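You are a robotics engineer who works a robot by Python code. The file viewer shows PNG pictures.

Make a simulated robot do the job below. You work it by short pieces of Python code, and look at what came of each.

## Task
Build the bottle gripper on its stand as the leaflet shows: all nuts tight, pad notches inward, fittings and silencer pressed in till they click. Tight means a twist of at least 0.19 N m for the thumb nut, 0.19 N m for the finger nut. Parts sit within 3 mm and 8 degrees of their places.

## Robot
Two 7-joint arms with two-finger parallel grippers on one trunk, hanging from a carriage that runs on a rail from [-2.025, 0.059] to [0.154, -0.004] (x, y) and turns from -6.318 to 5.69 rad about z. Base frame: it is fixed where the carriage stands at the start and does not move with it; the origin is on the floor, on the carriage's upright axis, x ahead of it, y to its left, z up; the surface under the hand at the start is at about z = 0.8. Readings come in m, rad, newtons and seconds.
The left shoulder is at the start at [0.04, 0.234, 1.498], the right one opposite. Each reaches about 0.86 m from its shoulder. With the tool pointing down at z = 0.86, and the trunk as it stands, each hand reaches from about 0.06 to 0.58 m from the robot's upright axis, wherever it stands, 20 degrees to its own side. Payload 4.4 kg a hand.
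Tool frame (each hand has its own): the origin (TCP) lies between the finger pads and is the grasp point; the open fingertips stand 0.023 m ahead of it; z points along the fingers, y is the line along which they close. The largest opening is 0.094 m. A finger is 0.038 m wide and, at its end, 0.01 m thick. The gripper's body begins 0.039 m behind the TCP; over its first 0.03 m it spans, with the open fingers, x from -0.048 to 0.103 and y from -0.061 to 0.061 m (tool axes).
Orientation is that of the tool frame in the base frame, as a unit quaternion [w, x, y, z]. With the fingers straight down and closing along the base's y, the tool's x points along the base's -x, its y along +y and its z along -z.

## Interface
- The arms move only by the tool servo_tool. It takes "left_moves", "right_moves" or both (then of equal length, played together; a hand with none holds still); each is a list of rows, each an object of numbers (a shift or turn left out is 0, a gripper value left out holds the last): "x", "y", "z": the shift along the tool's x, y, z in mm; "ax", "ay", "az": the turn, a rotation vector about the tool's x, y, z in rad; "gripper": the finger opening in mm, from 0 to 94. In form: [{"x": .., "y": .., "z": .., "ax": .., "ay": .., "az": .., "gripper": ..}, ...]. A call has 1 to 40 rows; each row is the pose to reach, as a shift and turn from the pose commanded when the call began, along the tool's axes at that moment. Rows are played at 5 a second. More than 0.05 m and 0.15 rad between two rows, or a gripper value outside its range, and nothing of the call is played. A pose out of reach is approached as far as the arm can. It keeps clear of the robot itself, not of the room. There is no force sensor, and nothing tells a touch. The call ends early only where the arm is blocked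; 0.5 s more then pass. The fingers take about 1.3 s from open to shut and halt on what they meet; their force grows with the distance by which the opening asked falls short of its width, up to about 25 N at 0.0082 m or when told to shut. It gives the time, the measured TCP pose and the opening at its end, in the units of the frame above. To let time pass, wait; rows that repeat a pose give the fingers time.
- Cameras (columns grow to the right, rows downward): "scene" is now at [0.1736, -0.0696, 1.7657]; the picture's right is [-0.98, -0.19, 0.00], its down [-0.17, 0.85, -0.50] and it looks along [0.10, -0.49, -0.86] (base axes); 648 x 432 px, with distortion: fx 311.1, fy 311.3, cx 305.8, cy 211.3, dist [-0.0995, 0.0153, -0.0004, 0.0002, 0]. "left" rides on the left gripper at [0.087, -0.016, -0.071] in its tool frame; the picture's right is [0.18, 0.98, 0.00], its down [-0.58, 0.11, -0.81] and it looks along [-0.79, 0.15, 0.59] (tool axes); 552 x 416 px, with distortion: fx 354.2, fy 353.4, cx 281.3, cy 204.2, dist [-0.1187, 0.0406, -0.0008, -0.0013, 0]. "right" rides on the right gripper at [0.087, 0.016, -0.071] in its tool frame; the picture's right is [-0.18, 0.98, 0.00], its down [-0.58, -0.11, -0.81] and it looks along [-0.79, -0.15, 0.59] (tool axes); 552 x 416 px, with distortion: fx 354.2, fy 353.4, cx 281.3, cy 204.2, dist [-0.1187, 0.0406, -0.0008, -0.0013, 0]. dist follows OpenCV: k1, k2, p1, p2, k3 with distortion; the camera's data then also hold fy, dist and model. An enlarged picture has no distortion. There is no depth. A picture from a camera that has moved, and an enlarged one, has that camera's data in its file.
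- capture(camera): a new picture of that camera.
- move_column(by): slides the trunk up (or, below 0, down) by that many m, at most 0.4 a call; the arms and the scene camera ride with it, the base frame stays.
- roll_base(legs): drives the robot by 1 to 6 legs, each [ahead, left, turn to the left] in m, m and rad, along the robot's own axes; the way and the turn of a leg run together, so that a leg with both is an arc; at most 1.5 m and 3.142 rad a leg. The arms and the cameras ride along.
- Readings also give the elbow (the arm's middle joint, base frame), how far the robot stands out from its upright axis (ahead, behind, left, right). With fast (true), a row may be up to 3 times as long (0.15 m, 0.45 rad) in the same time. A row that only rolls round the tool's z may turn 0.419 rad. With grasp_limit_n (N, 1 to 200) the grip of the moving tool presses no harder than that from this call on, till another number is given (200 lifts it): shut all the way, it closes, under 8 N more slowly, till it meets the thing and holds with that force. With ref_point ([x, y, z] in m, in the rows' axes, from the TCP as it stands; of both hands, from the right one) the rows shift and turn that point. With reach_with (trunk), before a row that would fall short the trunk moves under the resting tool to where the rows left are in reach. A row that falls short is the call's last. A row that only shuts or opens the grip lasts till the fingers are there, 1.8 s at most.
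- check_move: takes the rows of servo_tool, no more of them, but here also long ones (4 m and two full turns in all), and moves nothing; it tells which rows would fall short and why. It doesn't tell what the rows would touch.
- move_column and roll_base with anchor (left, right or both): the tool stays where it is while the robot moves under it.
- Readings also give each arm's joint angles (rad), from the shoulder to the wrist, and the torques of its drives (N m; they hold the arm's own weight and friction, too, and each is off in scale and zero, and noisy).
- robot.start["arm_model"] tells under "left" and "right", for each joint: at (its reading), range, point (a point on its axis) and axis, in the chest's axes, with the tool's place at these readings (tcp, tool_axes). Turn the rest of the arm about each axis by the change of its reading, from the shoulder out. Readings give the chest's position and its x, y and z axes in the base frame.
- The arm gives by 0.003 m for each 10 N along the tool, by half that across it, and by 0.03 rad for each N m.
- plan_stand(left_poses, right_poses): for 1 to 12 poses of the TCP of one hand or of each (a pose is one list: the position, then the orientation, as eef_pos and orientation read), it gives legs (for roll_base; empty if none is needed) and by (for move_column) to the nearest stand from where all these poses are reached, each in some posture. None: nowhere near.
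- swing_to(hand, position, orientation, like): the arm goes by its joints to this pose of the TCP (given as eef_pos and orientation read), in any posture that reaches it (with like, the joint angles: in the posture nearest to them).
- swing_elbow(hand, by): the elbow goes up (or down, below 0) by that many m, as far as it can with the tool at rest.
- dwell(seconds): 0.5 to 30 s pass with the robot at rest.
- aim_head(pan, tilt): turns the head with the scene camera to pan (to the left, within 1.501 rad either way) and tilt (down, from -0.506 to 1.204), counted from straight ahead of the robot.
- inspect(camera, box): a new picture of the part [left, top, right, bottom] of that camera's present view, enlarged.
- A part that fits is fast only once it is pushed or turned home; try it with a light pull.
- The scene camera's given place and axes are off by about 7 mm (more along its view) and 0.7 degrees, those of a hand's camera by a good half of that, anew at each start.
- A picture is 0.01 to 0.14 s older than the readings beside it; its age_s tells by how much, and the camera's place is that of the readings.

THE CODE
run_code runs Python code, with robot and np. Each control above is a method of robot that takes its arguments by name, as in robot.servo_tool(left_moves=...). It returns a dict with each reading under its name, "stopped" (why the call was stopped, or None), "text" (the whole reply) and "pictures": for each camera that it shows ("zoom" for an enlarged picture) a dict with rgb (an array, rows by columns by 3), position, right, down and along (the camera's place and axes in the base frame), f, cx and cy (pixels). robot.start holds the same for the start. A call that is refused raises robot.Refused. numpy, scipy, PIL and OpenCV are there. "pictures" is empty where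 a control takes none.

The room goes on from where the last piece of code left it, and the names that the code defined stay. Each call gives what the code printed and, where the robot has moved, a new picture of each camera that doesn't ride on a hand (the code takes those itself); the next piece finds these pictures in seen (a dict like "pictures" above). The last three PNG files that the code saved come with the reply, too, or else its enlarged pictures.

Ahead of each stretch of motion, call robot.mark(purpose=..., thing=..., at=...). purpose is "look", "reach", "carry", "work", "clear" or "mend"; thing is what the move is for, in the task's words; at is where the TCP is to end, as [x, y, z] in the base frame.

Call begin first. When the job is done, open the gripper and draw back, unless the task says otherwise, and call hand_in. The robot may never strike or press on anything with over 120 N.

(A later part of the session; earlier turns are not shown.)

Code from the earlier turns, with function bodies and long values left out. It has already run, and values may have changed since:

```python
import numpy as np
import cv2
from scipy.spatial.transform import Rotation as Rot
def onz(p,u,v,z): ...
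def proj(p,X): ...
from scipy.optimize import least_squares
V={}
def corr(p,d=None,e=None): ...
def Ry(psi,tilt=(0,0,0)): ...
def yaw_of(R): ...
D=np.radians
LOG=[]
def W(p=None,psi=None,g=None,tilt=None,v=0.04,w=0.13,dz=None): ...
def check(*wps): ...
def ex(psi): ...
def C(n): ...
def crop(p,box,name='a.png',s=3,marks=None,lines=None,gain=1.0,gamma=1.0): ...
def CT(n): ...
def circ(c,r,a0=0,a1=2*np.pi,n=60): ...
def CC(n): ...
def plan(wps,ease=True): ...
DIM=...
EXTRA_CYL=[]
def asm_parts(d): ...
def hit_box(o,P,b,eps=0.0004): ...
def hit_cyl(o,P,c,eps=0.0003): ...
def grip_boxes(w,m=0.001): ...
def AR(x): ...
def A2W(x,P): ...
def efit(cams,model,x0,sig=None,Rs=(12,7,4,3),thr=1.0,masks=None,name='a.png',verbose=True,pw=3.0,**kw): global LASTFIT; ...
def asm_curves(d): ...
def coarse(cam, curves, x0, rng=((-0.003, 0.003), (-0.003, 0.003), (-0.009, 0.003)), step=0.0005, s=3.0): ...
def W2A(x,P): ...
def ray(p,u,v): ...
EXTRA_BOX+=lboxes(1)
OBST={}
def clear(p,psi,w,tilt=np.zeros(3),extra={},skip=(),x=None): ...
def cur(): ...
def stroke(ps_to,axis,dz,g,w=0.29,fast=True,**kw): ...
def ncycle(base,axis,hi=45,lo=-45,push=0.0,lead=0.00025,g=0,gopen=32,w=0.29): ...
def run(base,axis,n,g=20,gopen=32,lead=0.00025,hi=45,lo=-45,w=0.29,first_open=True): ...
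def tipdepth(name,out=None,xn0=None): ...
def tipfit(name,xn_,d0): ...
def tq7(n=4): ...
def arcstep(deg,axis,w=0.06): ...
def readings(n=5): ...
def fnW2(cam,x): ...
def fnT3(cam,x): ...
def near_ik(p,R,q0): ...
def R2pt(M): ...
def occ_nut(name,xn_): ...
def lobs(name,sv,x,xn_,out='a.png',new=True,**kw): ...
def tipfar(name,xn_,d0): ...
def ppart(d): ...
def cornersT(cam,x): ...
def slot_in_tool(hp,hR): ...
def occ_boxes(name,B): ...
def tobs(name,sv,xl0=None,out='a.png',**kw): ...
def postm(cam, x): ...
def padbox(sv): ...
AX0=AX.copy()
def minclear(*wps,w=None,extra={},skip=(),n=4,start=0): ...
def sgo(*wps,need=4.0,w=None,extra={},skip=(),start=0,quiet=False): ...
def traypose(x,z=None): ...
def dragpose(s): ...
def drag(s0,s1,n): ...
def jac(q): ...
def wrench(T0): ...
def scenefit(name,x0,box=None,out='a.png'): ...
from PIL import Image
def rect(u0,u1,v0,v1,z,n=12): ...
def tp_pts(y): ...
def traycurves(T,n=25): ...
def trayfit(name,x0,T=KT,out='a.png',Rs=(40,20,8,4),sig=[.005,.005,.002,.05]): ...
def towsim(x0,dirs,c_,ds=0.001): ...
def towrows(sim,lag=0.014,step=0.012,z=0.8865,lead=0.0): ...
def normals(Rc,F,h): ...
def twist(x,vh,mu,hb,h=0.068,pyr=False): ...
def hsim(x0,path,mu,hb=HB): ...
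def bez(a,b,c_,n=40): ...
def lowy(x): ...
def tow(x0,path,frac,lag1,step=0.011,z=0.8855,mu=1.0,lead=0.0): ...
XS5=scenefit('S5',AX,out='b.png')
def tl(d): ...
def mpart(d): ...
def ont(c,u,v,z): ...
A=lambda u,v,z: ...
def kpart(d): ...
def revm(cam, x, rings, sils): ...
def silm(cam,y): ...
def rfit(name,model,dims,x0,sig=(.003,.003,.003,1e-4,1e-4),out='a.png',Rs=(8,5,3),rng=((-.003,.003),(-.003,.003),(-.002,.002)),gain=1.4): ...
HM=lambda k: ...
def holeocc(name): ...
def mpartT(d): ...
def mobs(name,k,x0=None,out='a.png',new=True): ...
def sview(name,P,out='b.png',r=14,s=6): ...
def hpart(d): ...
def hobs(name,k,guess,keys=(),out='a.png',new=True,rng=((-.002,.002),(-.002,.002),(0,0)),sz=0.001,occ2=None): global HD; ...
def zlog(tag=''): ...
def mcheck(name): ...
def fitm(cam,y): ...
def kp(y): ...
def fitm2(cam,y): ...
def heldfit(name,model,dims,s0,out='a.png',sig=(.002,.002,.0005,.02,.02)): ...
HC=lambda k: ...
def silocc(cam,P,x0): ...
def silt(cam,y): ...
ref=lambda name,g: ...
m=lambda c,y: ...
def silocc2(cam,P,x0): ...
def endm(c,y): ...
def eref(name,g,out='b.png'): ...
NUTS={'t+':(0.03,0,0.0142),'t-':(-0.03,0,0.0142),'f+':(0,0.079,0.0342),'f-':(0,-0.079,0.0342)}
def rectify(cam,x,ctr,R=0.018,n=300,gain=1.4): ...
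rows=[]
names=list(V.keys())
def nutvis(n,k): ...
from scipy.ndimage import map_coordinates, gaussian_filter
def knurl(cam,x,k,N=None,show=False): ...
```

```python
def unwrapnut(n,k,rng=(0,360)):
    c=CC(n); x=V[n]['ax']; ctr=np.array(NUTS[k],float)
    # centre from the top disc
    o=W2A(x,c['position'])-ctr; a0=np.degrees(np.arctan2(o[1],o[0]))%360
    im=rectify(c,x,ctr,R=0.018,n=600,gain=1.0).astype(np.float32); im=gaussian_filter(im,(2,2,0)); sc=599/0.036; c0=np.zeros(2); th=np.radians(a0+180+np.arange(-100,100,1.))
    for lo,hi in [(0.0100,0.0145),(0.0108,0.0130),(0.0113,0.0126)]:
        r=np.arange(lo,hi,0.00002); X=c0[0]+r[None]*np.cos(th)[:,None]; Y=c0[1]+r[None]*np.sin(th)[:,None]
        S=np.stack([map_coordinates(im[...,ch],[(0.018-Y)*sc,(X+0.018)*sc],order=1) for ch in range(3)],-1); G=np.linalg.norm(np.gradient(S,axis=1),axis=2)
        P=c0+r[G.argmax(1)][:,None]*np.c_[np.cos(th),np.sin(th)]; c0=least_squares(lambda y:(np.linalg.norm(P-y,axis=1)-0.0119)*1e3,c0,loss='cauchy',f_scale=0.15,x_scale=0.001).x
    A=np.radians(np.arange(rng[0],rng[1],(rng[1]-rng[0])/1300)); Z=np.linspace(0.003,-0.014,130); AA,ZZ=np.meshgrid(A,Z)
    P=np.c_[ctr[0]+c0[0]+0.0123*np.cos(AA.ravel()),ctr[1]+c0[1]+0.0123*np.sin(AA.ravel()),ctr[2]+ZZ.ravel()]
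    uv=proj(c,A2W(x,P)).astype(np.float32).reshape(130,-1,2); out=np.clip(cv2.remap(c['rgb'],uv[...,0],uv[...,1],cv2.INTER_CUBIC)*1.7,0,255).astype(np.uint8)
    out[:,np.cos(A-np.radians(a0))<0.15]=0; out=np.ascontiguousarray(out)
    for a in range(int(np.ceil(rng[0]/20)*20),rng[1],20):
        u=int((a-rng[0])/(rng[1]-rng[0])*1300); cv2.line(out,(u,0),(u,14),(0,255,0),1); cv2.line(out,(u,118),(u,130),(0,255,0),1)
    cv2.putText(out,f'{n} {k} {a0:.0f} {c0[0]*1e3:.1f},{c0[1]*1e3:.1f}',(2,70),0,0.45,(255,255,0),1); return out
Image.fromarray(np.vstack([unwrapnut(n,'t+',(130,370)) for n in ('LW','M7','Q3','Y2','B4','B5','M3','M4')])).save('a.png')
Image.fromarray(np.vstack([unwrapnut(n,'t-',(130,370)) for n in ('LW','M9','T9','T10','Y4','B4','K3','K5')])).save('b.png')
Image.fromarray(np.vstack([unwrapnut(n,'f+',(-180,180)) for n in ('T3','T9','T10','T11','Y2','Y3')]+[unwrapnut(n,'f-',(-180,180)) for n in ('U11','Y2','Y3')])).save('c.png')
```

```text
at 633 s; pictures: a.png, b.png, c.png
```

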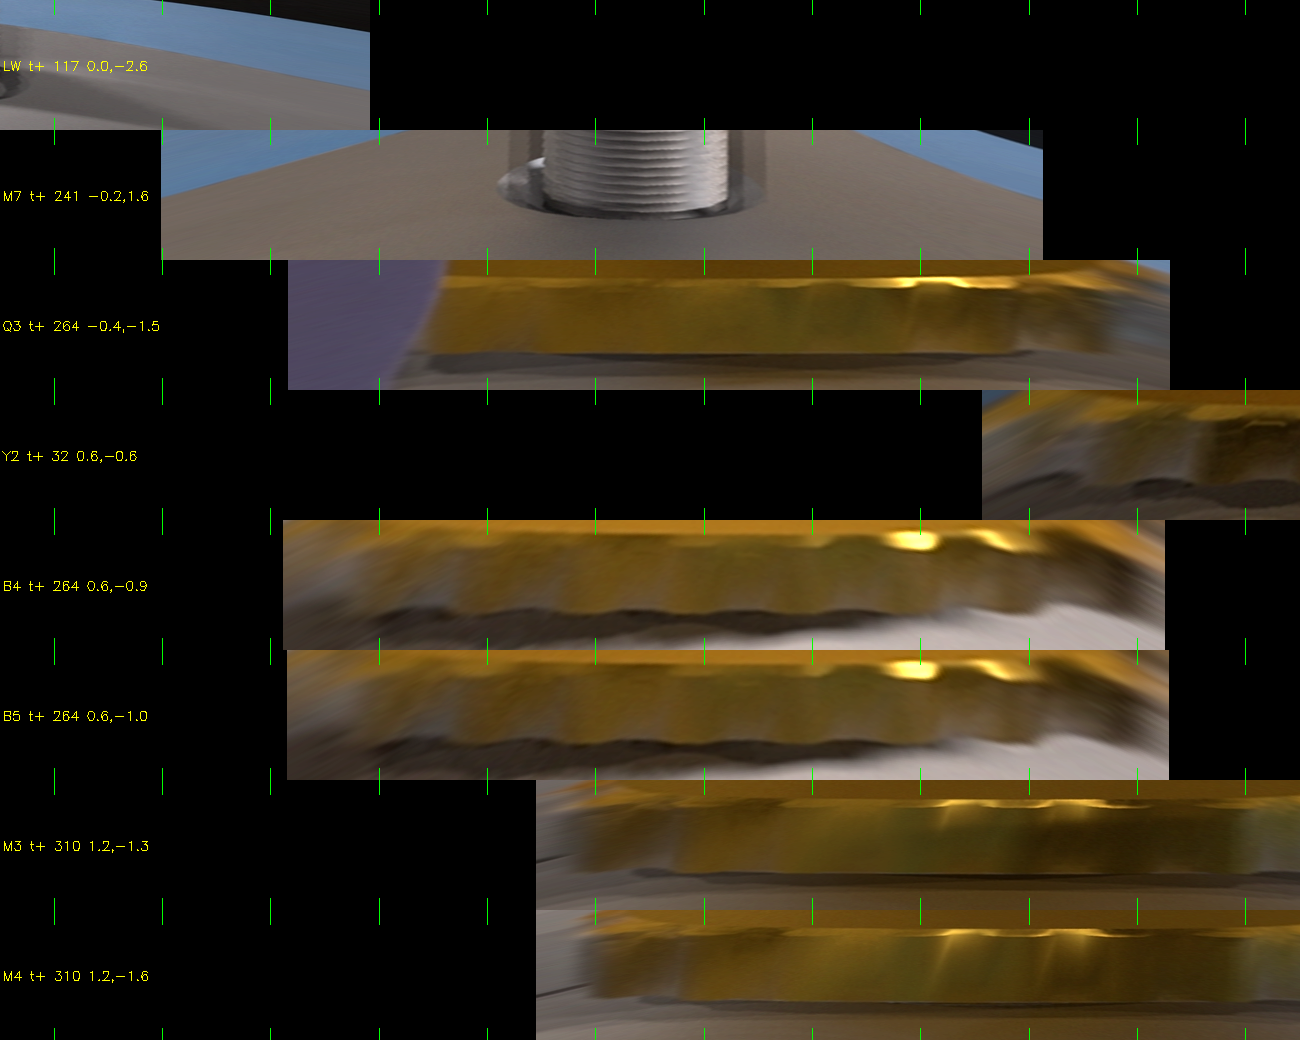

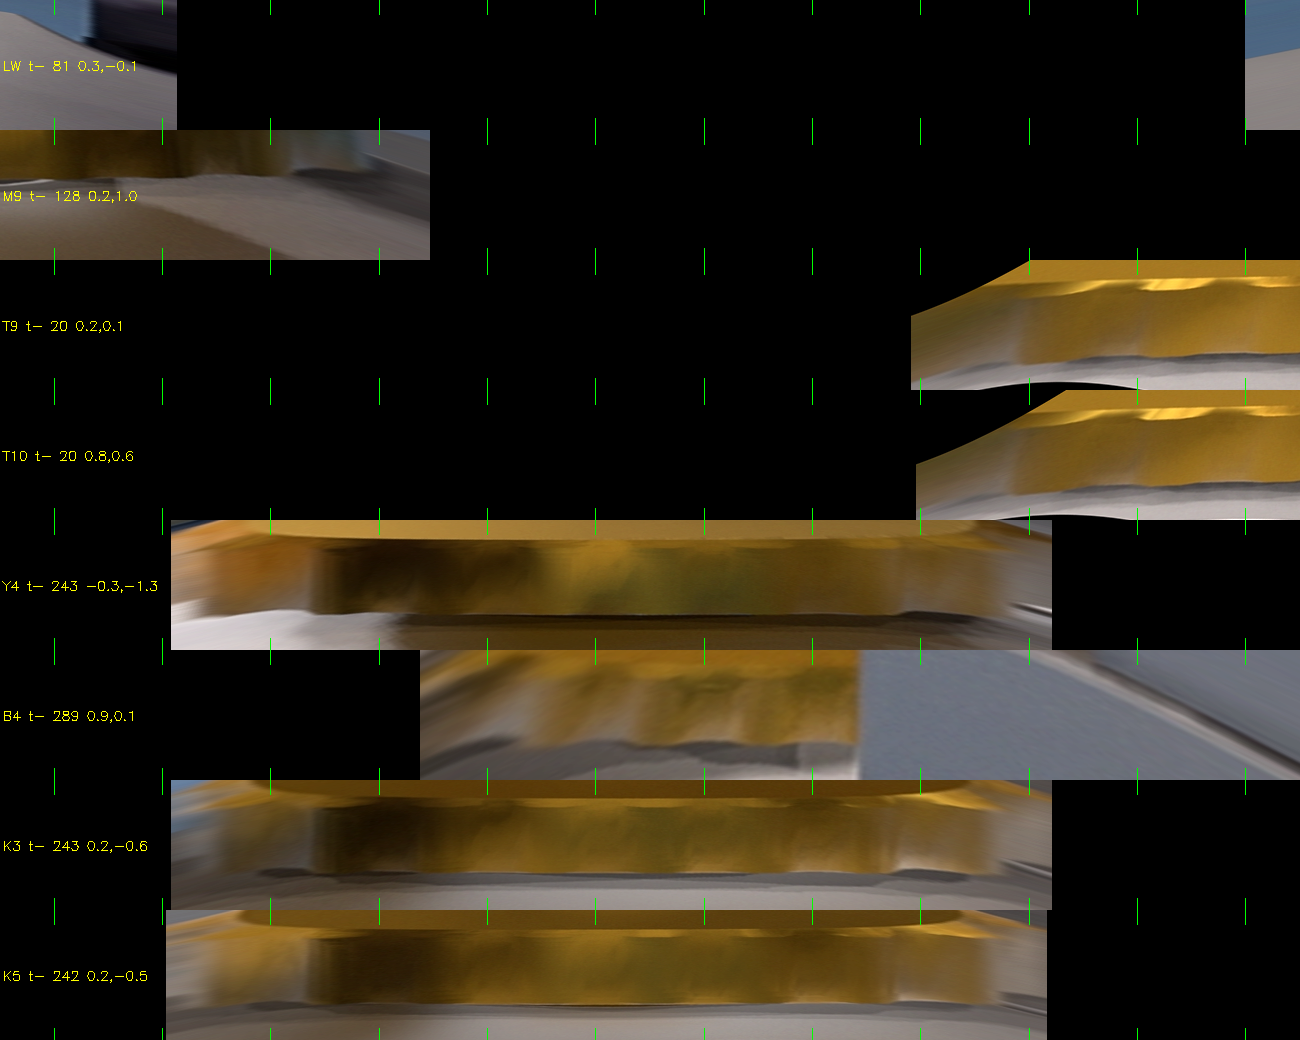

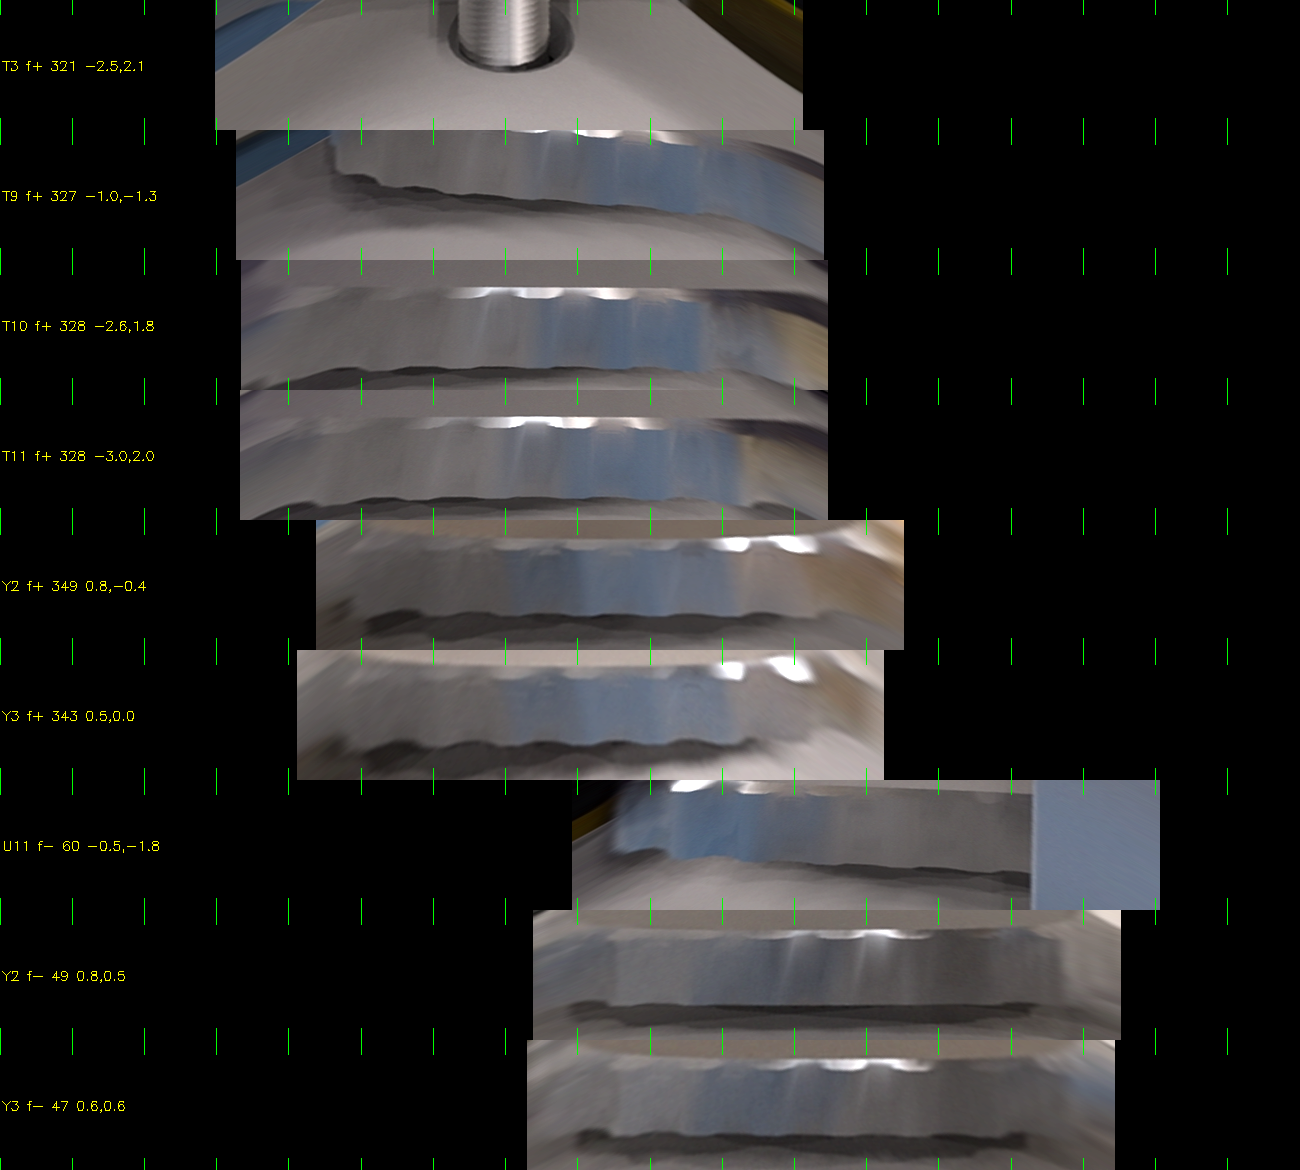

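```python
Image.fromarray(np.vstack([unwrapnut(n,'t-',(-80,110)) for n in ('T9','T10','T11','Y2','Y3')]+[unwrapnut(n,'t+',(170,360)) for n in ('Q3','B4','B5')])).save('a.png')
Image.fromarray(np.hstack([rectify(CC(n),V[n]['ax'],NUTS['t-'],R=0.022,n=430,gain=1.6) for n in ('T9','T11','Y3')])).save('b.png')
for n in ['SE','SF','SG','SH','SI','SJ']: print(n,V[n]['rgb'].shape,V[n].get('tcp'))
```

```text
SE (714, 996, 3) [ 0.698  -0.3812  0.9448]
SF (1528, 2176, 3) [ 0.7206 -0.3314  0.9853]
SG (788, 920, 3) [ 0.7468 -0.2775  0.9269]
SH (557, 1117, 3) [ 0.7468 -0.2775  0.9269]
SI (1528, 2176, 3) [ 0.7425 -0.3055  0.9431]
SJ (1124, 1494, 3) [ 0.4675 -0.3387  1.0049]
at 633 s; pictures: a.png, b.png
```

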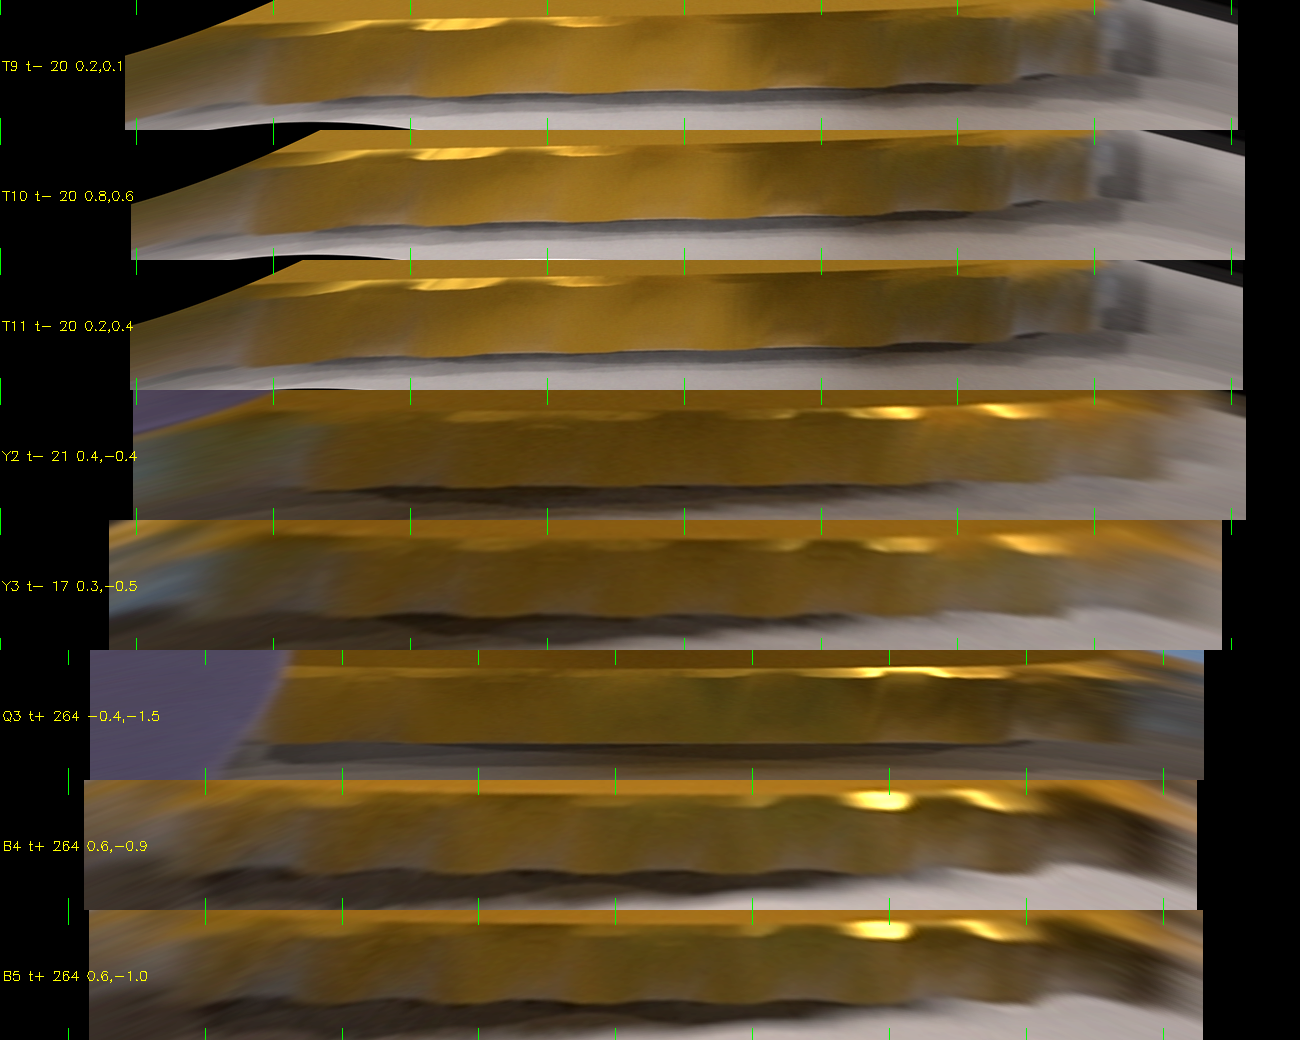

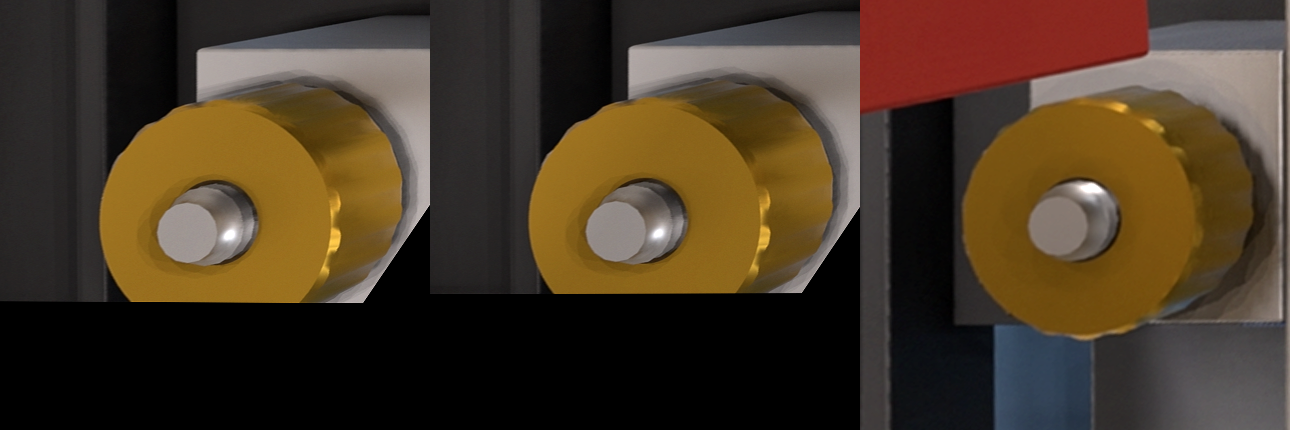

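```python
def reg(n,x0):
    c=C(n); cs=asm_curves(DIM); P=np.vstack(cs); o=AR(x0).inv().apply(c['position']-x0[:3]); B,Cy=asm_parts(DIM); vis=np.ones(len(P),bool)
    for b in B+EXTRA_BOX[:12]: vis&=~hit_box(o,P,b)
    for c_ in Cy+EXTRA_CYL: vis&=~hit_cyl(o,P,c_)
    Pl=[]; k=0
    for c_ in cs:
        idx=np.flatnonzero(vis[k:k+len(c_)]); k+=len(c_)
        Pl+=[c_[g] for g in np.split(idx,np.flatnonzero(np.diff(idx)>1)+1) if len(g)>=3]
    m=lambda c,y:[A2W(np.r_[y[:2],0.8938,y[2],0,0],p) for p in Pl]; y=np.array([x0[0],x0[1],x0[3]])
    y[:2]+=coarse(c,m(c,y),y,rng=((-.006,.006),(-.006,.006),(0,0)),step=0.0005,s=2.0)[:2]
    y=efit(c,m,y,sig=[.01,.01,.1],Rs=(4,3,2),name=None,thr=0.6,verbose=False); return np.r_[y[:2],0.8938,y[2],0,0]
XR={n:reg(n,x0) for n,x0 in [('SF',AX0),('SI',AX0),('S5',XS5),('S6',XS5),('S10',XS5),('S13',XS5)]}
for n,x in XR.items(): print(n,x[:2].round(4),np.degrees(x[3]).round(2),{k:knurl(C(n),x,k,18)[0][18] for k in NUTS})
for n in ('Y2','Y3','B4','B5'): print(n,{k:knurl(CC(n),V[n]['ax'],k,18)[0][18] for k in NUTS if (nutvis(n,k) or 0)>0.9})
Image.fromarray(np.vstack([np.hstack([rectify(C(n),XR[n],NUTS[k],R=0.021,n=420,gain=1.5) for n in ('SI','S5','S13')]) for k in ('f+','t+')])).save('a.png')
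```

```text
SF [ 0.6993 -0.3837] 155.33 {'t+': (0.104, 13.1, np.float64(0.96)), 't-': (0.053, 11.6, np.float64(0.96)), 'f+': (0.071, 2.5, np.float64(0.53)), 'f-': (0.017, 11.0, np.float64(0.58))}
SI [ 0.6992 -0.3838] 155.06 {'t+': (0.058, 13.0, np.float64(0.93)), 't-': (0.073, 12.1, np.float64(0.96)), 'f+': (0.036, 17.1, np.float64(1.0)), 'f-': (0.01, 11.5, np.float64(0.69))}
S5 [ 0.6813 -0.3886] 159.48 {'t+': (0.084, 17.6, np.float64(0.95)), 't-': (0.051, 11.6, np.float64(0.99)), 'f+': (0.005, 3.2, np.float64(0.99)), 'f-': (0.032, 13.4, np.float64(1.0))}
S6 [ 0.6814 -0.3886] 159.42 {'t+': (0.119, 18.5, np.float64(0.98)), 't-': (0.053, 11.6, np.float64(1.0)), 'f+': (0.029, 1.0, np.float64(1.0)), 'f-': (0.023, 11.9, np.float64(1.0))}
S10 [ 0.6815 -0.3887] 159.41 {'t+': (0.111, 18.2, np.float64(0.93)), 't-': (0.054, 11.0, np.float64(0.99)), 'f+': (0.028, 0.1, np.float64(1.0)), 'f-': (0.023, 12.3, np.float64(1.0))}
S13 [ 0.6815 -0.3884] 159.42 {'t+': (0.099, 18.1, np.float64(0.95)), 't-': (0.049, 11.5, np.float64(0.99)), 'f+': (0.038, 19.6, np.float64(1.0)), 'f-': (0.022, 13.8, np.float64(1.0))}
Y2 {'t+': (0.022, 15.7, np.float64(1.0)), 'f+': (0.047, 2.3, np.float64(0.99)), 'f-': (0.009, 12.6, np.float64(1.0))}
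Y3 {'t-': (0.055, 11.4, np.float64(1.0)), 'f+': (0.111, 1.7, np.float64(1.0)), 'f-': (0.039, 13.7, np.float64(0.96))}
B4 {'t+': (0.078, 17.6, np.float64(1.0)), 't-': (0.046, 11.5, np.float64(0.92))}
B5 {'t+': (0.063, 18.0, np.float64(1.0)), 't-': (0.012, 1.3, np.float64(0.87))}
at 633 s; pictures: a.png
```

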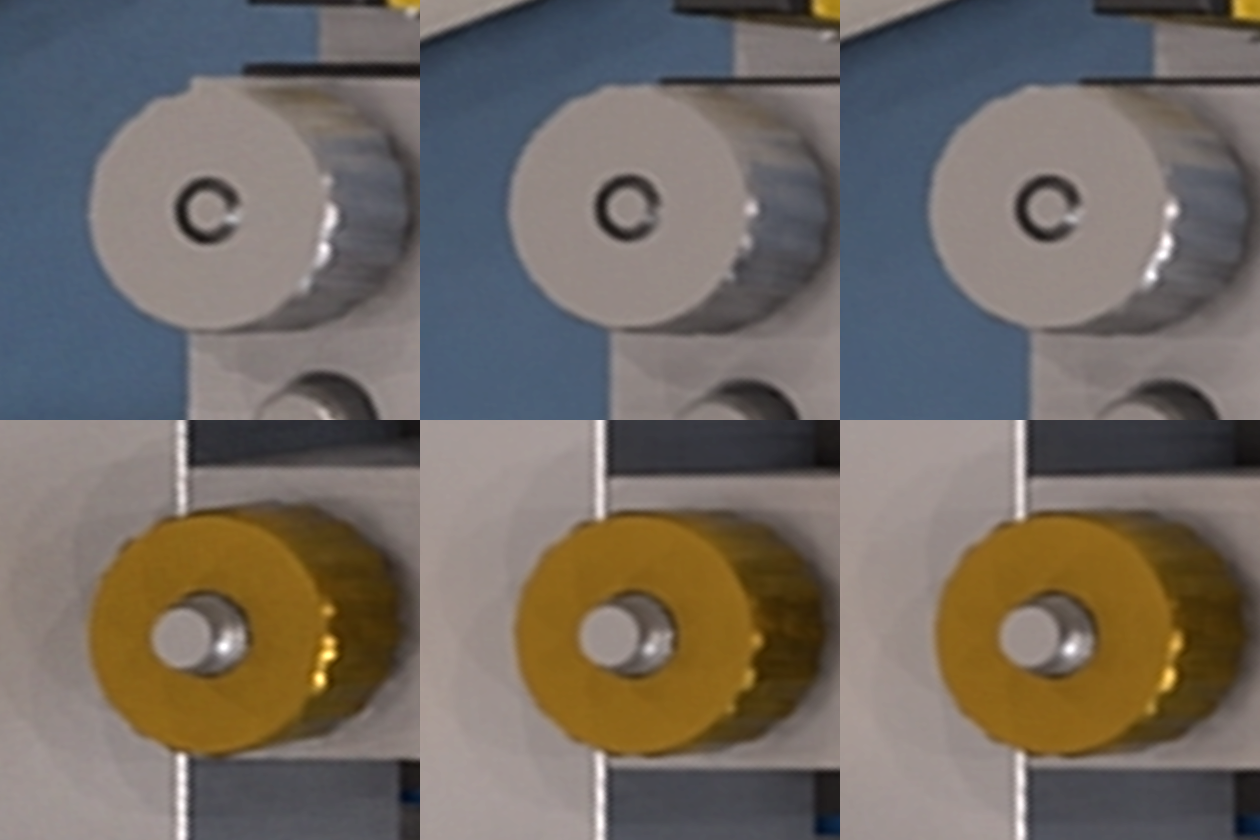

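```python
prev=None
for i,L in enumerate(LOG):
    if 'left_joint torques' not in L: continue
    w=L['left_gripper_width']; p=np.array(L['left_eef_pos']); q=L['left_orientation']; R=Rot.from_quat([q[1],q[2],q[3],q[0]]); ps=np.degrees(yaw_of(R))
    if 0.019<w<0.028 and p[0]>0.6 and 0.9<p[2]<0.96 and L['time_s']<480:
        a=W2A(AX0,p+0.0125*ex(D(ps)))
        print(i,L['time_s'],(a*1000).round(0),round(ps,1),w,round(-(L['left_joint torques'][6]+0.08),2))
```

```text
30 65.4 [-34.  13.  54.] -90.2 0.0238 0.06
31 67.0 [-36.  11.  40.] -90.2 0.0238 -0.02
32 68.0 [-36.  11.  34.] -90.0 0.0238 -0.01
33 68.5 [-36.  11.  34.] -90.0 0.0238 0.04
34 71.4 [-19.   6.  32.] -179.9 0.0222 -0.06
35 73.2 [-32. -12.  32.] 60.1 0.0222 -0.02
36 75.2 [-41.   7.  31.] -60.0 0.0222 0.02
37 76.1 [-37.  11.  31.] -85.0 0.0222 0.01
40 81.7 [-37.  11.  31.] -84.9 0.0225 -0.08
41 85.5 [-37.  11.  30.] -85.2 0.0224 -0.01
44 91.2 [-37.  11.  30.] -84.9 0.0226 0.01
45 95.0 [-37.  12.  29.] -85.1 0.0226 0.05
48 101.0 [-37.  10.  28.] -85.1 0.0227 0.05
49 102.8 [-19.  -1.  28.] 154.8 0.0227 -0.0
50 104.9 [-36. -10.  28.] 35.1 0.0227 -0.03
51 106.7 [-36.  11.  28.] -84.9 0.0227 0.05
54 113.0 [-37.  10.  26.] -84.9 0.0228 0.05
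55 114.3 [-24.  10.  27.] -145.2 0.024 0.06
56 115.8 [-18.  -0.  26.] 154.7 0.0229 -0.36
57 117.0 [-18.  -1.  26.] 151.3 0.0225 0.09
58 117.7 [-18.  -2.  26.] 147.5 0.0232 0.24
59 118.3 [-19.  -3.  26.] 143.4 0.0232 0.24
60 118.9 [-19.  -3.  26.] 143.3 0.0233 0.28
61 119.6 [-19.  -4.  27.] 138.8 0.0235 0.33
62 120.3 [-20.  -4.  27.] 133.4 0.0238 0.3
63 120.9 [-20.  -5.  27.] 128.4 0.0239 0.23
68 132.0 [22. 11. 50.] -84.7 0.0233 -0.05
69 133.3 [22.  9. 39.] -84.7 0.0237 0.01
70 134.4 [24.  9. 33.] -84.9 0.0236 0.05
71 139.2 [24.  9. 31.] -85.2 0.0225 -0.03
74 144.7 [22. 10. 31.] -85.2 0.0224 -0.01
75 148.5 [23. 11. 30.] -85.1 0.0224 0.03
78 154.3 [23. 10. 30.] -85.2 0.0222 -0.04
79 158.1 [22. 11. 27.] -84.9 0.0222 -0.03
82 164.4 [23. 10. 27.] -85.1 0.0225 0.02
83 168.0 [18.  8. 27.] -55.2 0.0225 -0.05
84 168.7 [20. 10. 27.] -67.3 0.0225 0.01
85 169.4 [22. 12. 27.] -79.3 0.0225 -0.07
86 170.4 [24. 13. 27.] -91.0 0.0225 0.07
87 171.2 [26. 14. 27.] -102.7 0.0225 0.24
90 174.9 [ 32. -13.  27.] 77.1 0.0227 -0.0
91 175.5 [ 31. -13.  27.] 72.4 0.0227 0.13
92 176.0 [ 30. -13.  27.] 67.7 0.0227 0.4
93 176.6 [ 29. -13.  27.] 62.7 0.0227 0.47
94 177.1 [ 28. -13.  27.] 57.8 0.0224 0.6
95 177.6 [ 26. -13.  27.] 52.6 0.0229 0.45
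96 178.1 [ 25. -12.  27.] 47.3 0.0234 0.39
97 178.7 [ 24. -12.  27.] 42.3 0.0238 0.3
110 195.7 [ 0. 47. 36.] 65.5 0.0226 0.02
117 207.8 [ -0. -65.  40.] 65.5 0.0236 -0.04
125 220.2 [ -1. 105.  32.] 65.3 0.0263 -0.04
132 236.4 [  -1. -130.   31.] 65.3 0.0262 -0.08
153 269.9 [-1. 79. 64.] 105.4 0.0238 -0.07
154 270.6 [-1. 79. 55.] 105.4 0.024 -0.09
155 271.3 [-1. 79. 55.] 105.4 0.024 0.01
156 273.8 [-2. 78. 55.] 23.7 0.024 0.05
159 279.9 [-1. 80. 51.] 20.4 0.0239 0.05
161 284.6 [-1. 80. 52.] 20.1 0.0239 0.12
163 293.6 [-2. 80. 50.] 20.5 0.0243 0.09
164 302.2 [-2. 80. 50.] 20.1 0.0243 0.07
165 310.6 [-1. 79. 49.] 20.3 0.0243 0.02
166 319.0 [-1. 79. 49.] 20.5 0.0243 -0.09
167 327.7 [-1. 79. 49.] 20.3 0.0243 0.04
168 335.9 [-1. 79. 49.] 20.3 0.0243 -0.05
169 340.6 [-0. 79. 48.] 20.6 0.0243 0.02
170 345.5 [-2. 81. 50.] 20.6 0.023 -0.0
172 348.9 [-1. 79. 48.] 65.5 0.0226 -0.01
173 349.7 [-2. 78. 48.] 61.8 0.0226 0.43
174 350.2 [-2. 78. 48.] 59.8 0.0226 0.31
175 351.6 [ 0. 79. 48.] 54.7 0.0226 0.42
186 373.0 [ -3. -77.  65.] -86.8 0.0236 -0.03
187 373.8 [ -2. -77.  57.] -86.8 0.0232 -0.05
188 376.5 [ -0. -77.  57.] -156.5 0.0234 0.05
191 385.5 [ -1. -78.  52.] -159.5 0.0228 0.08
192 393.2 [ -1. -78.  51.] -159.7 0.0229 0.03
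193 400.8 [  0. -78.  52.] -159.7 0.0229 0.02
194 408.2 [ -1. -78.  51.] -159.7 0.0229 0.02
195 415.8 [ -1. -78.  50.] -159.5 0.0228 -0.08
196 423.4 [ -1. -79.  50.] -159.5 0.0228 0.05
197 431.1 [ -1. -78.  50.] -159.4 0.0229 0.03
198 438.7 [ -1. -78.  50.] -159.6 0.0228 0.04
199 446.3 [ -2. -78.  49.] -159.6 0.0228 0.04
200 450.6 [ -1. -78.  50.] -159.6 0.0243 0.05
201 454.6 [ -1. -77.  49.] -159.4 0.0226 0.08
203 457.2 [ -2. -77.  48.] -114.5 0.0223 -0.05
204 458.2 [ -1. -79.  49.] -122.5 0.0223 0.06
205 459.1 [ -2. -77.  49.] -130.2 0.0223 0.24
206 460.0 [ -1. -77.  49.] -135.1 0.0223 0.21
207 460.7 [ -2. -78.  49.] -139.9 0.0223 0.32
208 461.4 [ -2. -79.  50.] -144.6 0.0223 0.38
209 462.0 [ -2. -78.  49.] -149.4 0.0225 0.49
at 633 s; pictures: none, as the robot has not moved
```

```python
AX=np.r_[0.6815,-0.3886,0.8945,2.781,0,0]; BPSI=AX[3]-np.pi/2
def lpose(k,ps,lam,xo,zo,ctr=None):
    # nut axis passes through tool point (xo,0,zo) at the nut's top level
    tl_=Rot.from_rotvec([0,0,ps]).apply([0,lam,0]); R=Ry(ps,tl_); a=A2W(AX,NUTS[k]) if ctr is None else ctr
    return a-R.apply([xo,0,zo]),tl_
def scan(k,skip,psis,lams,xos,span=22):
    res=[]
    for lam in lams:
        for xo in xos:
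            zo=0.0225-0.0085/np.cos(lam)
            cl=[]
            for ps in psis:
                p,t=lpose(k,ps,lam,xo,zo); cl.append(min(clear(p,ps,w,t,skip=skip)[0] for w in (0.023,0.032)))
            n=int(round(D(span)/(psis[1]-psis[0])))+1
            for i in range(len(psis)-n+1):
                m=min(cl[i:i+n]); res.append((float(m[0]),m[1],m[2],round(np.degrees(lam)),xo,round(np.degrees(psis[i+n-1]-BPSI)),round(np.degrees(psis[i]-BPSI))))
    return sorted(res,reverse=True)
import time; t0=time.time()
OB_all=dict(OBST)
for kk in ('ktray','kblock','mtray','web','sensor-1','foot-1','dowel-1','stud-1','fnut-1'): OBST.pop(kk)
r=scan('f+',('fnut+1','stud+1'),BPSI+D(np.arange(-40,41,10)),D(np.array([-20,-12,0])),[0.0,0.008,0.0125],span=20)
for k in r[:12]: print(k)
print(time.time()-t0)
r=scan('t+',('tnut+1',),BPSI+D(90)+D(np.arange(-30,31,10)),D(np.array([15,22,30])),[0.0,0.006,0.0125],span=20)
for k in r[:12]: print(k)
OBST.update(OB_all)
```

```text
(2.5, 'tip+1', 'foot+1', -12, 0.0, 10, -10)
(1.1, 'tip+1', 'sensor+1', -12, 0.008, 10, -10)
(1.0, 'tip-1', 'sensor+1', -12, 0.0, 20, 0)
(1.0, 'tip+1', 'sensor+1', -12, 0.0, 0, -20)
(0.4, 'cam', 'pad+1', 0, 0.0125, 30, 10)
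(0.4, 'cam', 'pad+1', 0, 0.0125, 20, 0)
(0.2, 'tip-1', 'foot+1', -20, 0.0, 0, -20)
(0.2, 'tip+1', 'sensor+1', -12, 0.0125, 10, -10)
(0.2, 'tip+1', 'foot+1', -20, 0.0, 20, 0)
(0.2, 'tip+1', 'foot+1', -20, 0.0, 10, -10)
(0.1, 'tip-1', 'sensor+1', -12, 0.0, 30, 10)
(0.1, 'tip+1', 'sensor+1', -12, 0.0, -10, -30)
3.116806745529175
(-0.8, 'tip+1', 'lugs', 30, 0.006, 100, 80)
(-1.3, 'tip+1', 'lugs', 22, 0.0, 100, 80)
(-1.5, 'rail', 'pad+1', 30, 0.0125, 100, 80)
(-2.0, 'rail', 'pad-1', 30, 0.006, 90, 70)
(-2.0, 'rail', 'pad+1', 30, 0.006, 110, 90)
(-2.6, 'tip+1', 'lugs', 30, 0.0, 100, 80)
(-2.9, 'rail', 'pad+1', 22, 0.006, 100, 80)
(-3.0, 'tip-1', 'lugs', 30, 0.0, 90, 70)
(-3.0, 'tip-1', 'lugs', 30, 0.0, 80, 60)
(-3.0, 'tip+1', 'lugs', 30, 0.0, 120, 100)
(-3.0, 'tip+1', 'lugs', 30, 0.0, 110, 90)
(-3.8, 'rail', 'pad-1', 22, 0.0, 90, 70)
at 633 s; pictures: none, as the robot has not moved
```

```python
def scan2(k,skip,psis,lams,xos,deps,span):
    res=[]
    for lam in lams:
      for xo in xos:
        for dep in deps:
            zo=0.0225-dep; cl=[]
            for ps in psis:
                p,t=lpose(k,ps,lam,xo+dep*np.tan(lam)*0,zo); L=clear(p,ps,0.023,t,skip=skip)+clear(p,ps,0.031,t,skip=skip)
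                cl.append((min(c for c in L if c[1].startswith('tip')),min(c for c in L if not c[1].startswith('tip'))))
            n=int(round(D(span)/(psis[1]-psis[0])))+1
            for i in range(len(psis)-n+1):
                a=min(c[0] for c in cl[i:i+n]); b=min(c[1] for c in cl[i:i+n]); res.append((float(min(a[0]*2.5,b[0])),float(a[0]),a[2],float(b[0]),b[1],b[2],round(np.degrees(lam)),xo,dep,round(np.degrees(psis[i+n-1]-BPSI)),round(np.degrees(psis[i]-BPSI))))
    return sorted(res,reverse=True)
for kk in ('ktray','kblock','mtray','web','sensor-1','dowel-1','stud-1','fnut-1'): OBST.pop(kk)
t0=time.time()
r=scan2('f+',('fnut+1','stud+1','manifold','silencer','fit1','fit2','foot-1','tnut-1'),BPSI+D(np.arange(-20,21,10)),D(np.array([-12,-8,-5])),[0.0,0.005,0.010],[0.008],20)
for k in r[:8]: print(k)
r=scan2('t+',('tnut+1','sensor+1','fnut+1','stud+1'),BPSI+D(90)+D(np.arange(-20,21,10)),D(np.array([14,18,22])),[-0.009,-0.012],[0.008],20)
for k in r[:8]: print(k)
OBST.update(OB_all); print(time.time()-t0)
```

```text
(5.7, 3.2, 'foot+1', 5.7, 'cam', 'pad+1', -12, 0.0, 0.008, 10, -10)
(4.0, 1.6, 'sensor+1', 4.7, 'cam', 'pad+1', -12, 0.005, 0.008, 10, -10)
(3.8, 3.3, 'sensor+1', 3.8, 'cam', 'pad+1', -8, 0.0, 0.008, 10, -10)
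(2.75, 1.1, 'sensor+1', 5.7, 'cam', 'pad+1', -12, 0.0, 0.008, 20, 0)
(2.75, 1.1, 'sensor+1', 5.7, 'cam', 'pad+1', -12, 0.0, 0.008, 0, -20)
(2.5, 1.8, 'sensor+1', 2.5, 'rail', 'pad+1', -8, 0.0, 0.008, 20, 0)
(2.5, 1.8, 'sensor+1', 2.5, 'rail', 'pad+1', -8, 0.0, 0.008, 0, -20)
(2.0, 0.8, 'sensor+1', 3.6, 'cam', 'pad+1', -12, 0.01, 0.008, 10, -10)
(1.7, 1.1, 'lugs', 1.7, 'conn', 'pad+1', 14, -0.012, 0.008, 100, 80)
(1.4, 1.1, 'lugs', 1.4, 'conn', 'pad+1', 14, -0.009, 0.008, 100, 80)
(-1.0, -0.4, 'lugs', 2.5, 'conn', 'pad+1', 18, -0.012, 0.008, 100, 80)
(-1.0, -0.4, 'lugs', 2.0, 'conn', 'pad-1', 18, -0.012, 0.008, 110, 90)
(-1.0, -0.4, 'lugs', 2.0, 'conn', 'pad+1', 18, -0.009, 0.008, 100, 80)
(-1.0, -0.4, 'lugs', 2.0, 'conn', 'pad+1', 18, -0.012, 0.008, 90, 70)
(-1.0, -0.4, 'lugs', -0.2, 'rail', 'pad-1', 18, -0.009, 0.008, 90, 70)
(-1.0, -0.4, 'lugs', -0.2, 'rail', 'pad+1', 18, -0.009, 0.008, 110, 90)
2.2738983631134033
at 633 s; pictures: none, as the robot has not moved
```

```python
for kk in ('ktray','kblock','sensor-1','dowel-1','stud-1','fnut-1'): OBST.pop(kk)
r=scan2('t+',('tnut+1','sensor+1','fnut+1','stud+1'),BPSI+D(90)+D(np.arange(-10,11,10)),D(np.array([30,35,40,45])),[0.007,0.009,0.011],[0.007,0.0085],20)
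for k in r[:14]: print(k)
OBST.update(OB_all)
crop('S7',[200,130,400,290],'a.png',6,gain=1.8)
crop('G4',[1250,440,1700,1150],'b.png',1.5,gain=1.8);
```

```text
(5.6, 3.2, 'lugs', 5.6, 'fin+1', 'post-1', 45, 0.011, 0.007, 100, 80)
(5.5, 2.2, 'lugs', 5.5, 'fin+1', 'post-1', 45, 0.011, 0.0085, 100, 80)
(5.1, 3.3, 'lugs', 5.1, 'fin+1', 'post-1', 40, 0.011, 0.007, 100, 80)
(5.0, 2.0, 'lugs', 5.5, 'fin+1', 'post-1', 40, 0.009, 0.007, 100, 80)
(4.75, 1.9, 'lugs', 6.0, 'fin+1', 'post-1', 45, 0.009, 0.007, 100, 80)
(4.1, 2.2, 'lugs', 4.1, 'fin+1', 'post-1', 40, 0.011, 0.0085, 100, 80)
(3.6, 2.3, 'lugs', 3.6, 'conn', 'pad+1', 35, 0.009, 0.007, 100, 80)
(3.0, 1.2, 'lugs', 4.8, 'conn', 'pad+1', 35, 0.007, 0.007, 100, 80)
(2.9, 3.5, 'lugs', 2.9, 'conn', 'pad+1', 35, 0.011, 0.007, 100, 80)
(2.75, 1.1, 'lugs', 3.1, 'conn', 'pad+1', 35, 0.009, 0.0085, 100, 80)
(2.6, 2.3, 'lugs', 2.6, 'fin+1', 'post-1', 35, 0.011, 0.0085, 100, 80)
(2.4, 1.7, 'lugs', 2.4, 'conn', 'pad+1', 30, 0.007, 0.007, 100, 80)
(2.25, 0.9, 'lugs', 5.7, 'fin+1', 'post-1', 40, 0.007, 0.007, 100, 80)
(2.25, 0.9, 'lugs', 5.5, 'fin+1', 'post-1', 40, 0.009, 0.0085, 100, 80)
at 633 s; pictures: a.png, b.png
```

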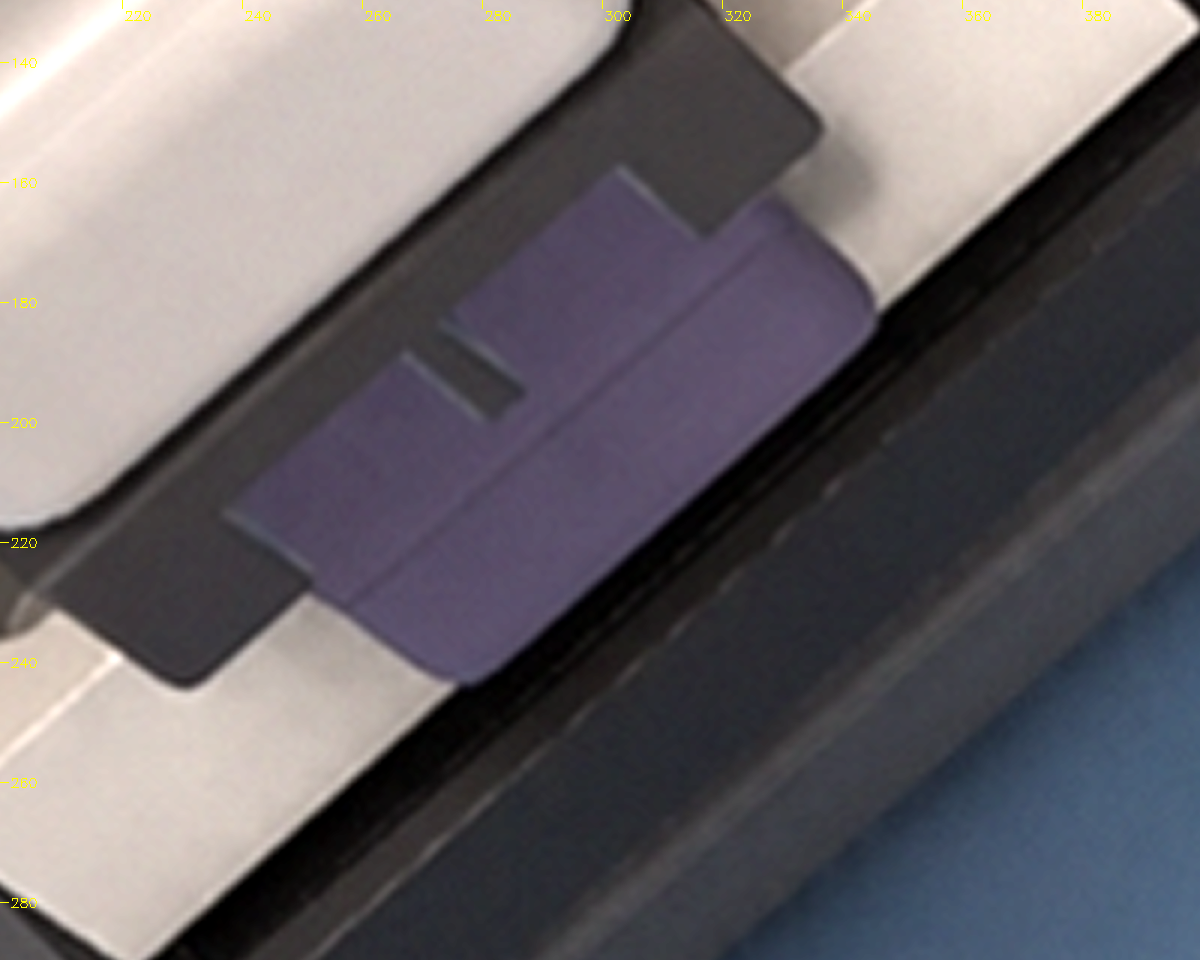

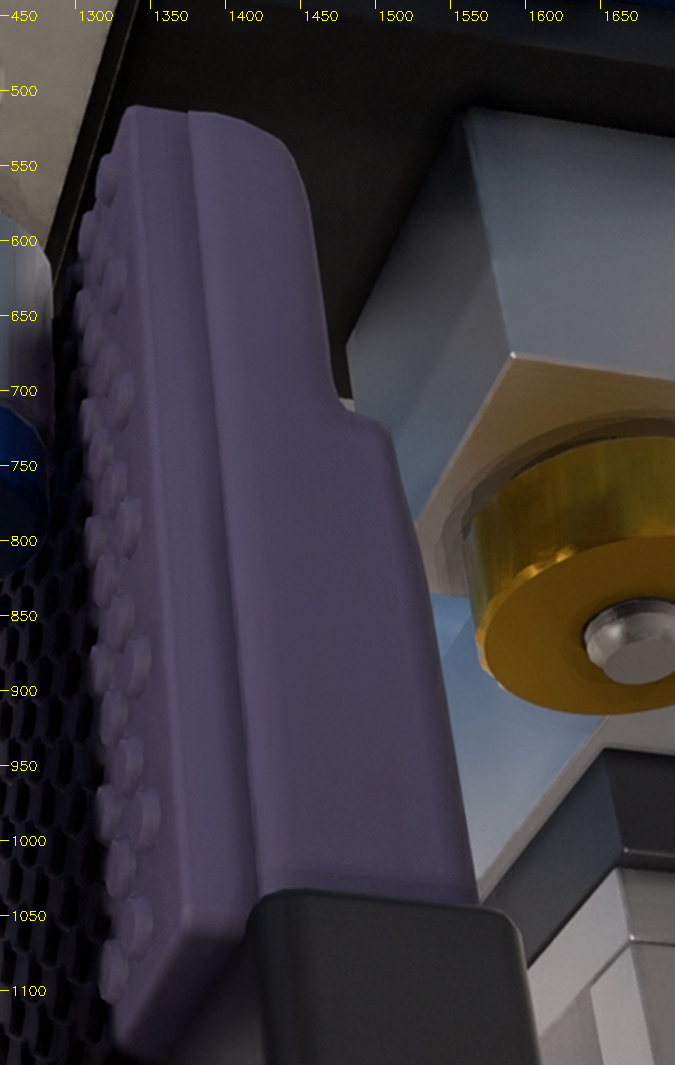

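```python
sc_=robot.capture(camera='scene')['pictures']['scene']; sc_['cam']='scene'
try: cs_=corr(sc_)
except Exception as e: print(e); cs_=sc_
Image.fromarray(sc_['rgb'][30:200,100:290]).resize((190*6,170*6),Image.LANCZOS).save('a.png')
br=onz(cs_,251.5,183.5,0.801); bm=onz(cs_,190,163.5,0.801); e=(bm-br)/np.linalg.norm(bm-br); o,d=ray(cs_,261.5,82.5); tr=o+d*((br-o)@e)/(d@e); print(br,bm,tr,np.degrees(np.arctan2(br[1]-tr[1],tr[2]-br[2])))
cf=A2W(AX,NUTS['f+']); ps=BPSI+D(10); LAM=D(-12)
pg,tg=lpose('f+',ps,LAM,0.0,0.0145); print(pg,tg)
wp=(W(A2W(AX,[0.093,0.04,0.10]),v=0.04,g=31),W(A2W(AX,[0.06,0.095,0.105]),ps,tilt=tg,v=0.035),W(pg+[0,0,0.045]+0.008*AR(AX).apply([0,1,0]),v=0.025),W(pg+[0,0,0.02]+0.002*AR(AX).apply([0,1,0]),v=0.015))
print(minclear(*wp)); check(*wp)
for k in plan(wp): print(W2A(AX,k[:3]).round(3),clear(k[:3],k[3],0.036,k[4:7])[0])
```

```text
[ 0.4227 -0.5401  0.801 ] [ 0.6273 -0.5342  0.801 ] [ 0.4272 -0.6951  1.0509] 31.810873355319867
[ 0.6531 -0.4655  0.9429] [ 0.2058 -0.0387  0.    ]
((np.float64(11.3), 'tip+1', 'fnut+1'), 9, [0.652, -0.467, 0.963])
10 every row is in reach
[ 0.095 -0.013  0.089] (np.float64(33.4), 'rail', 'pad-1')
[0.094 0.024 0.097] (np.float64(37.3), 'rail', 'pad+1')
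[0.085 0.054 0.101] (np.float64(30.8), 'mnt+1', 'pad+1')
[0.07  0.078 0.103] (np.float64(21.0), 'fin+1', 'pad+1')
[0.053 0.094 0.104] (np.float64(17.8), 'tip+1', 'pad+1')
[0.03  0.092 0.099] (np.float64(13.4), 'tip+1', 'pad+1')
[0.007 0.091 0.095] (np.float64(12.3), 'tip+1', 'pad+1')
[-0.001  0.088  0.084] (np.float64(12.6), 'tip+1', 'pad+1')
[-0.001  0.085  0.073] (np.float64(12.4), 'fin+1', 'pad+1')
[-0.001  0.084  0.068] (np.float64(11.7), 'tip+1', 'post+1')
at 633 s; pictures: scene, a.png
```

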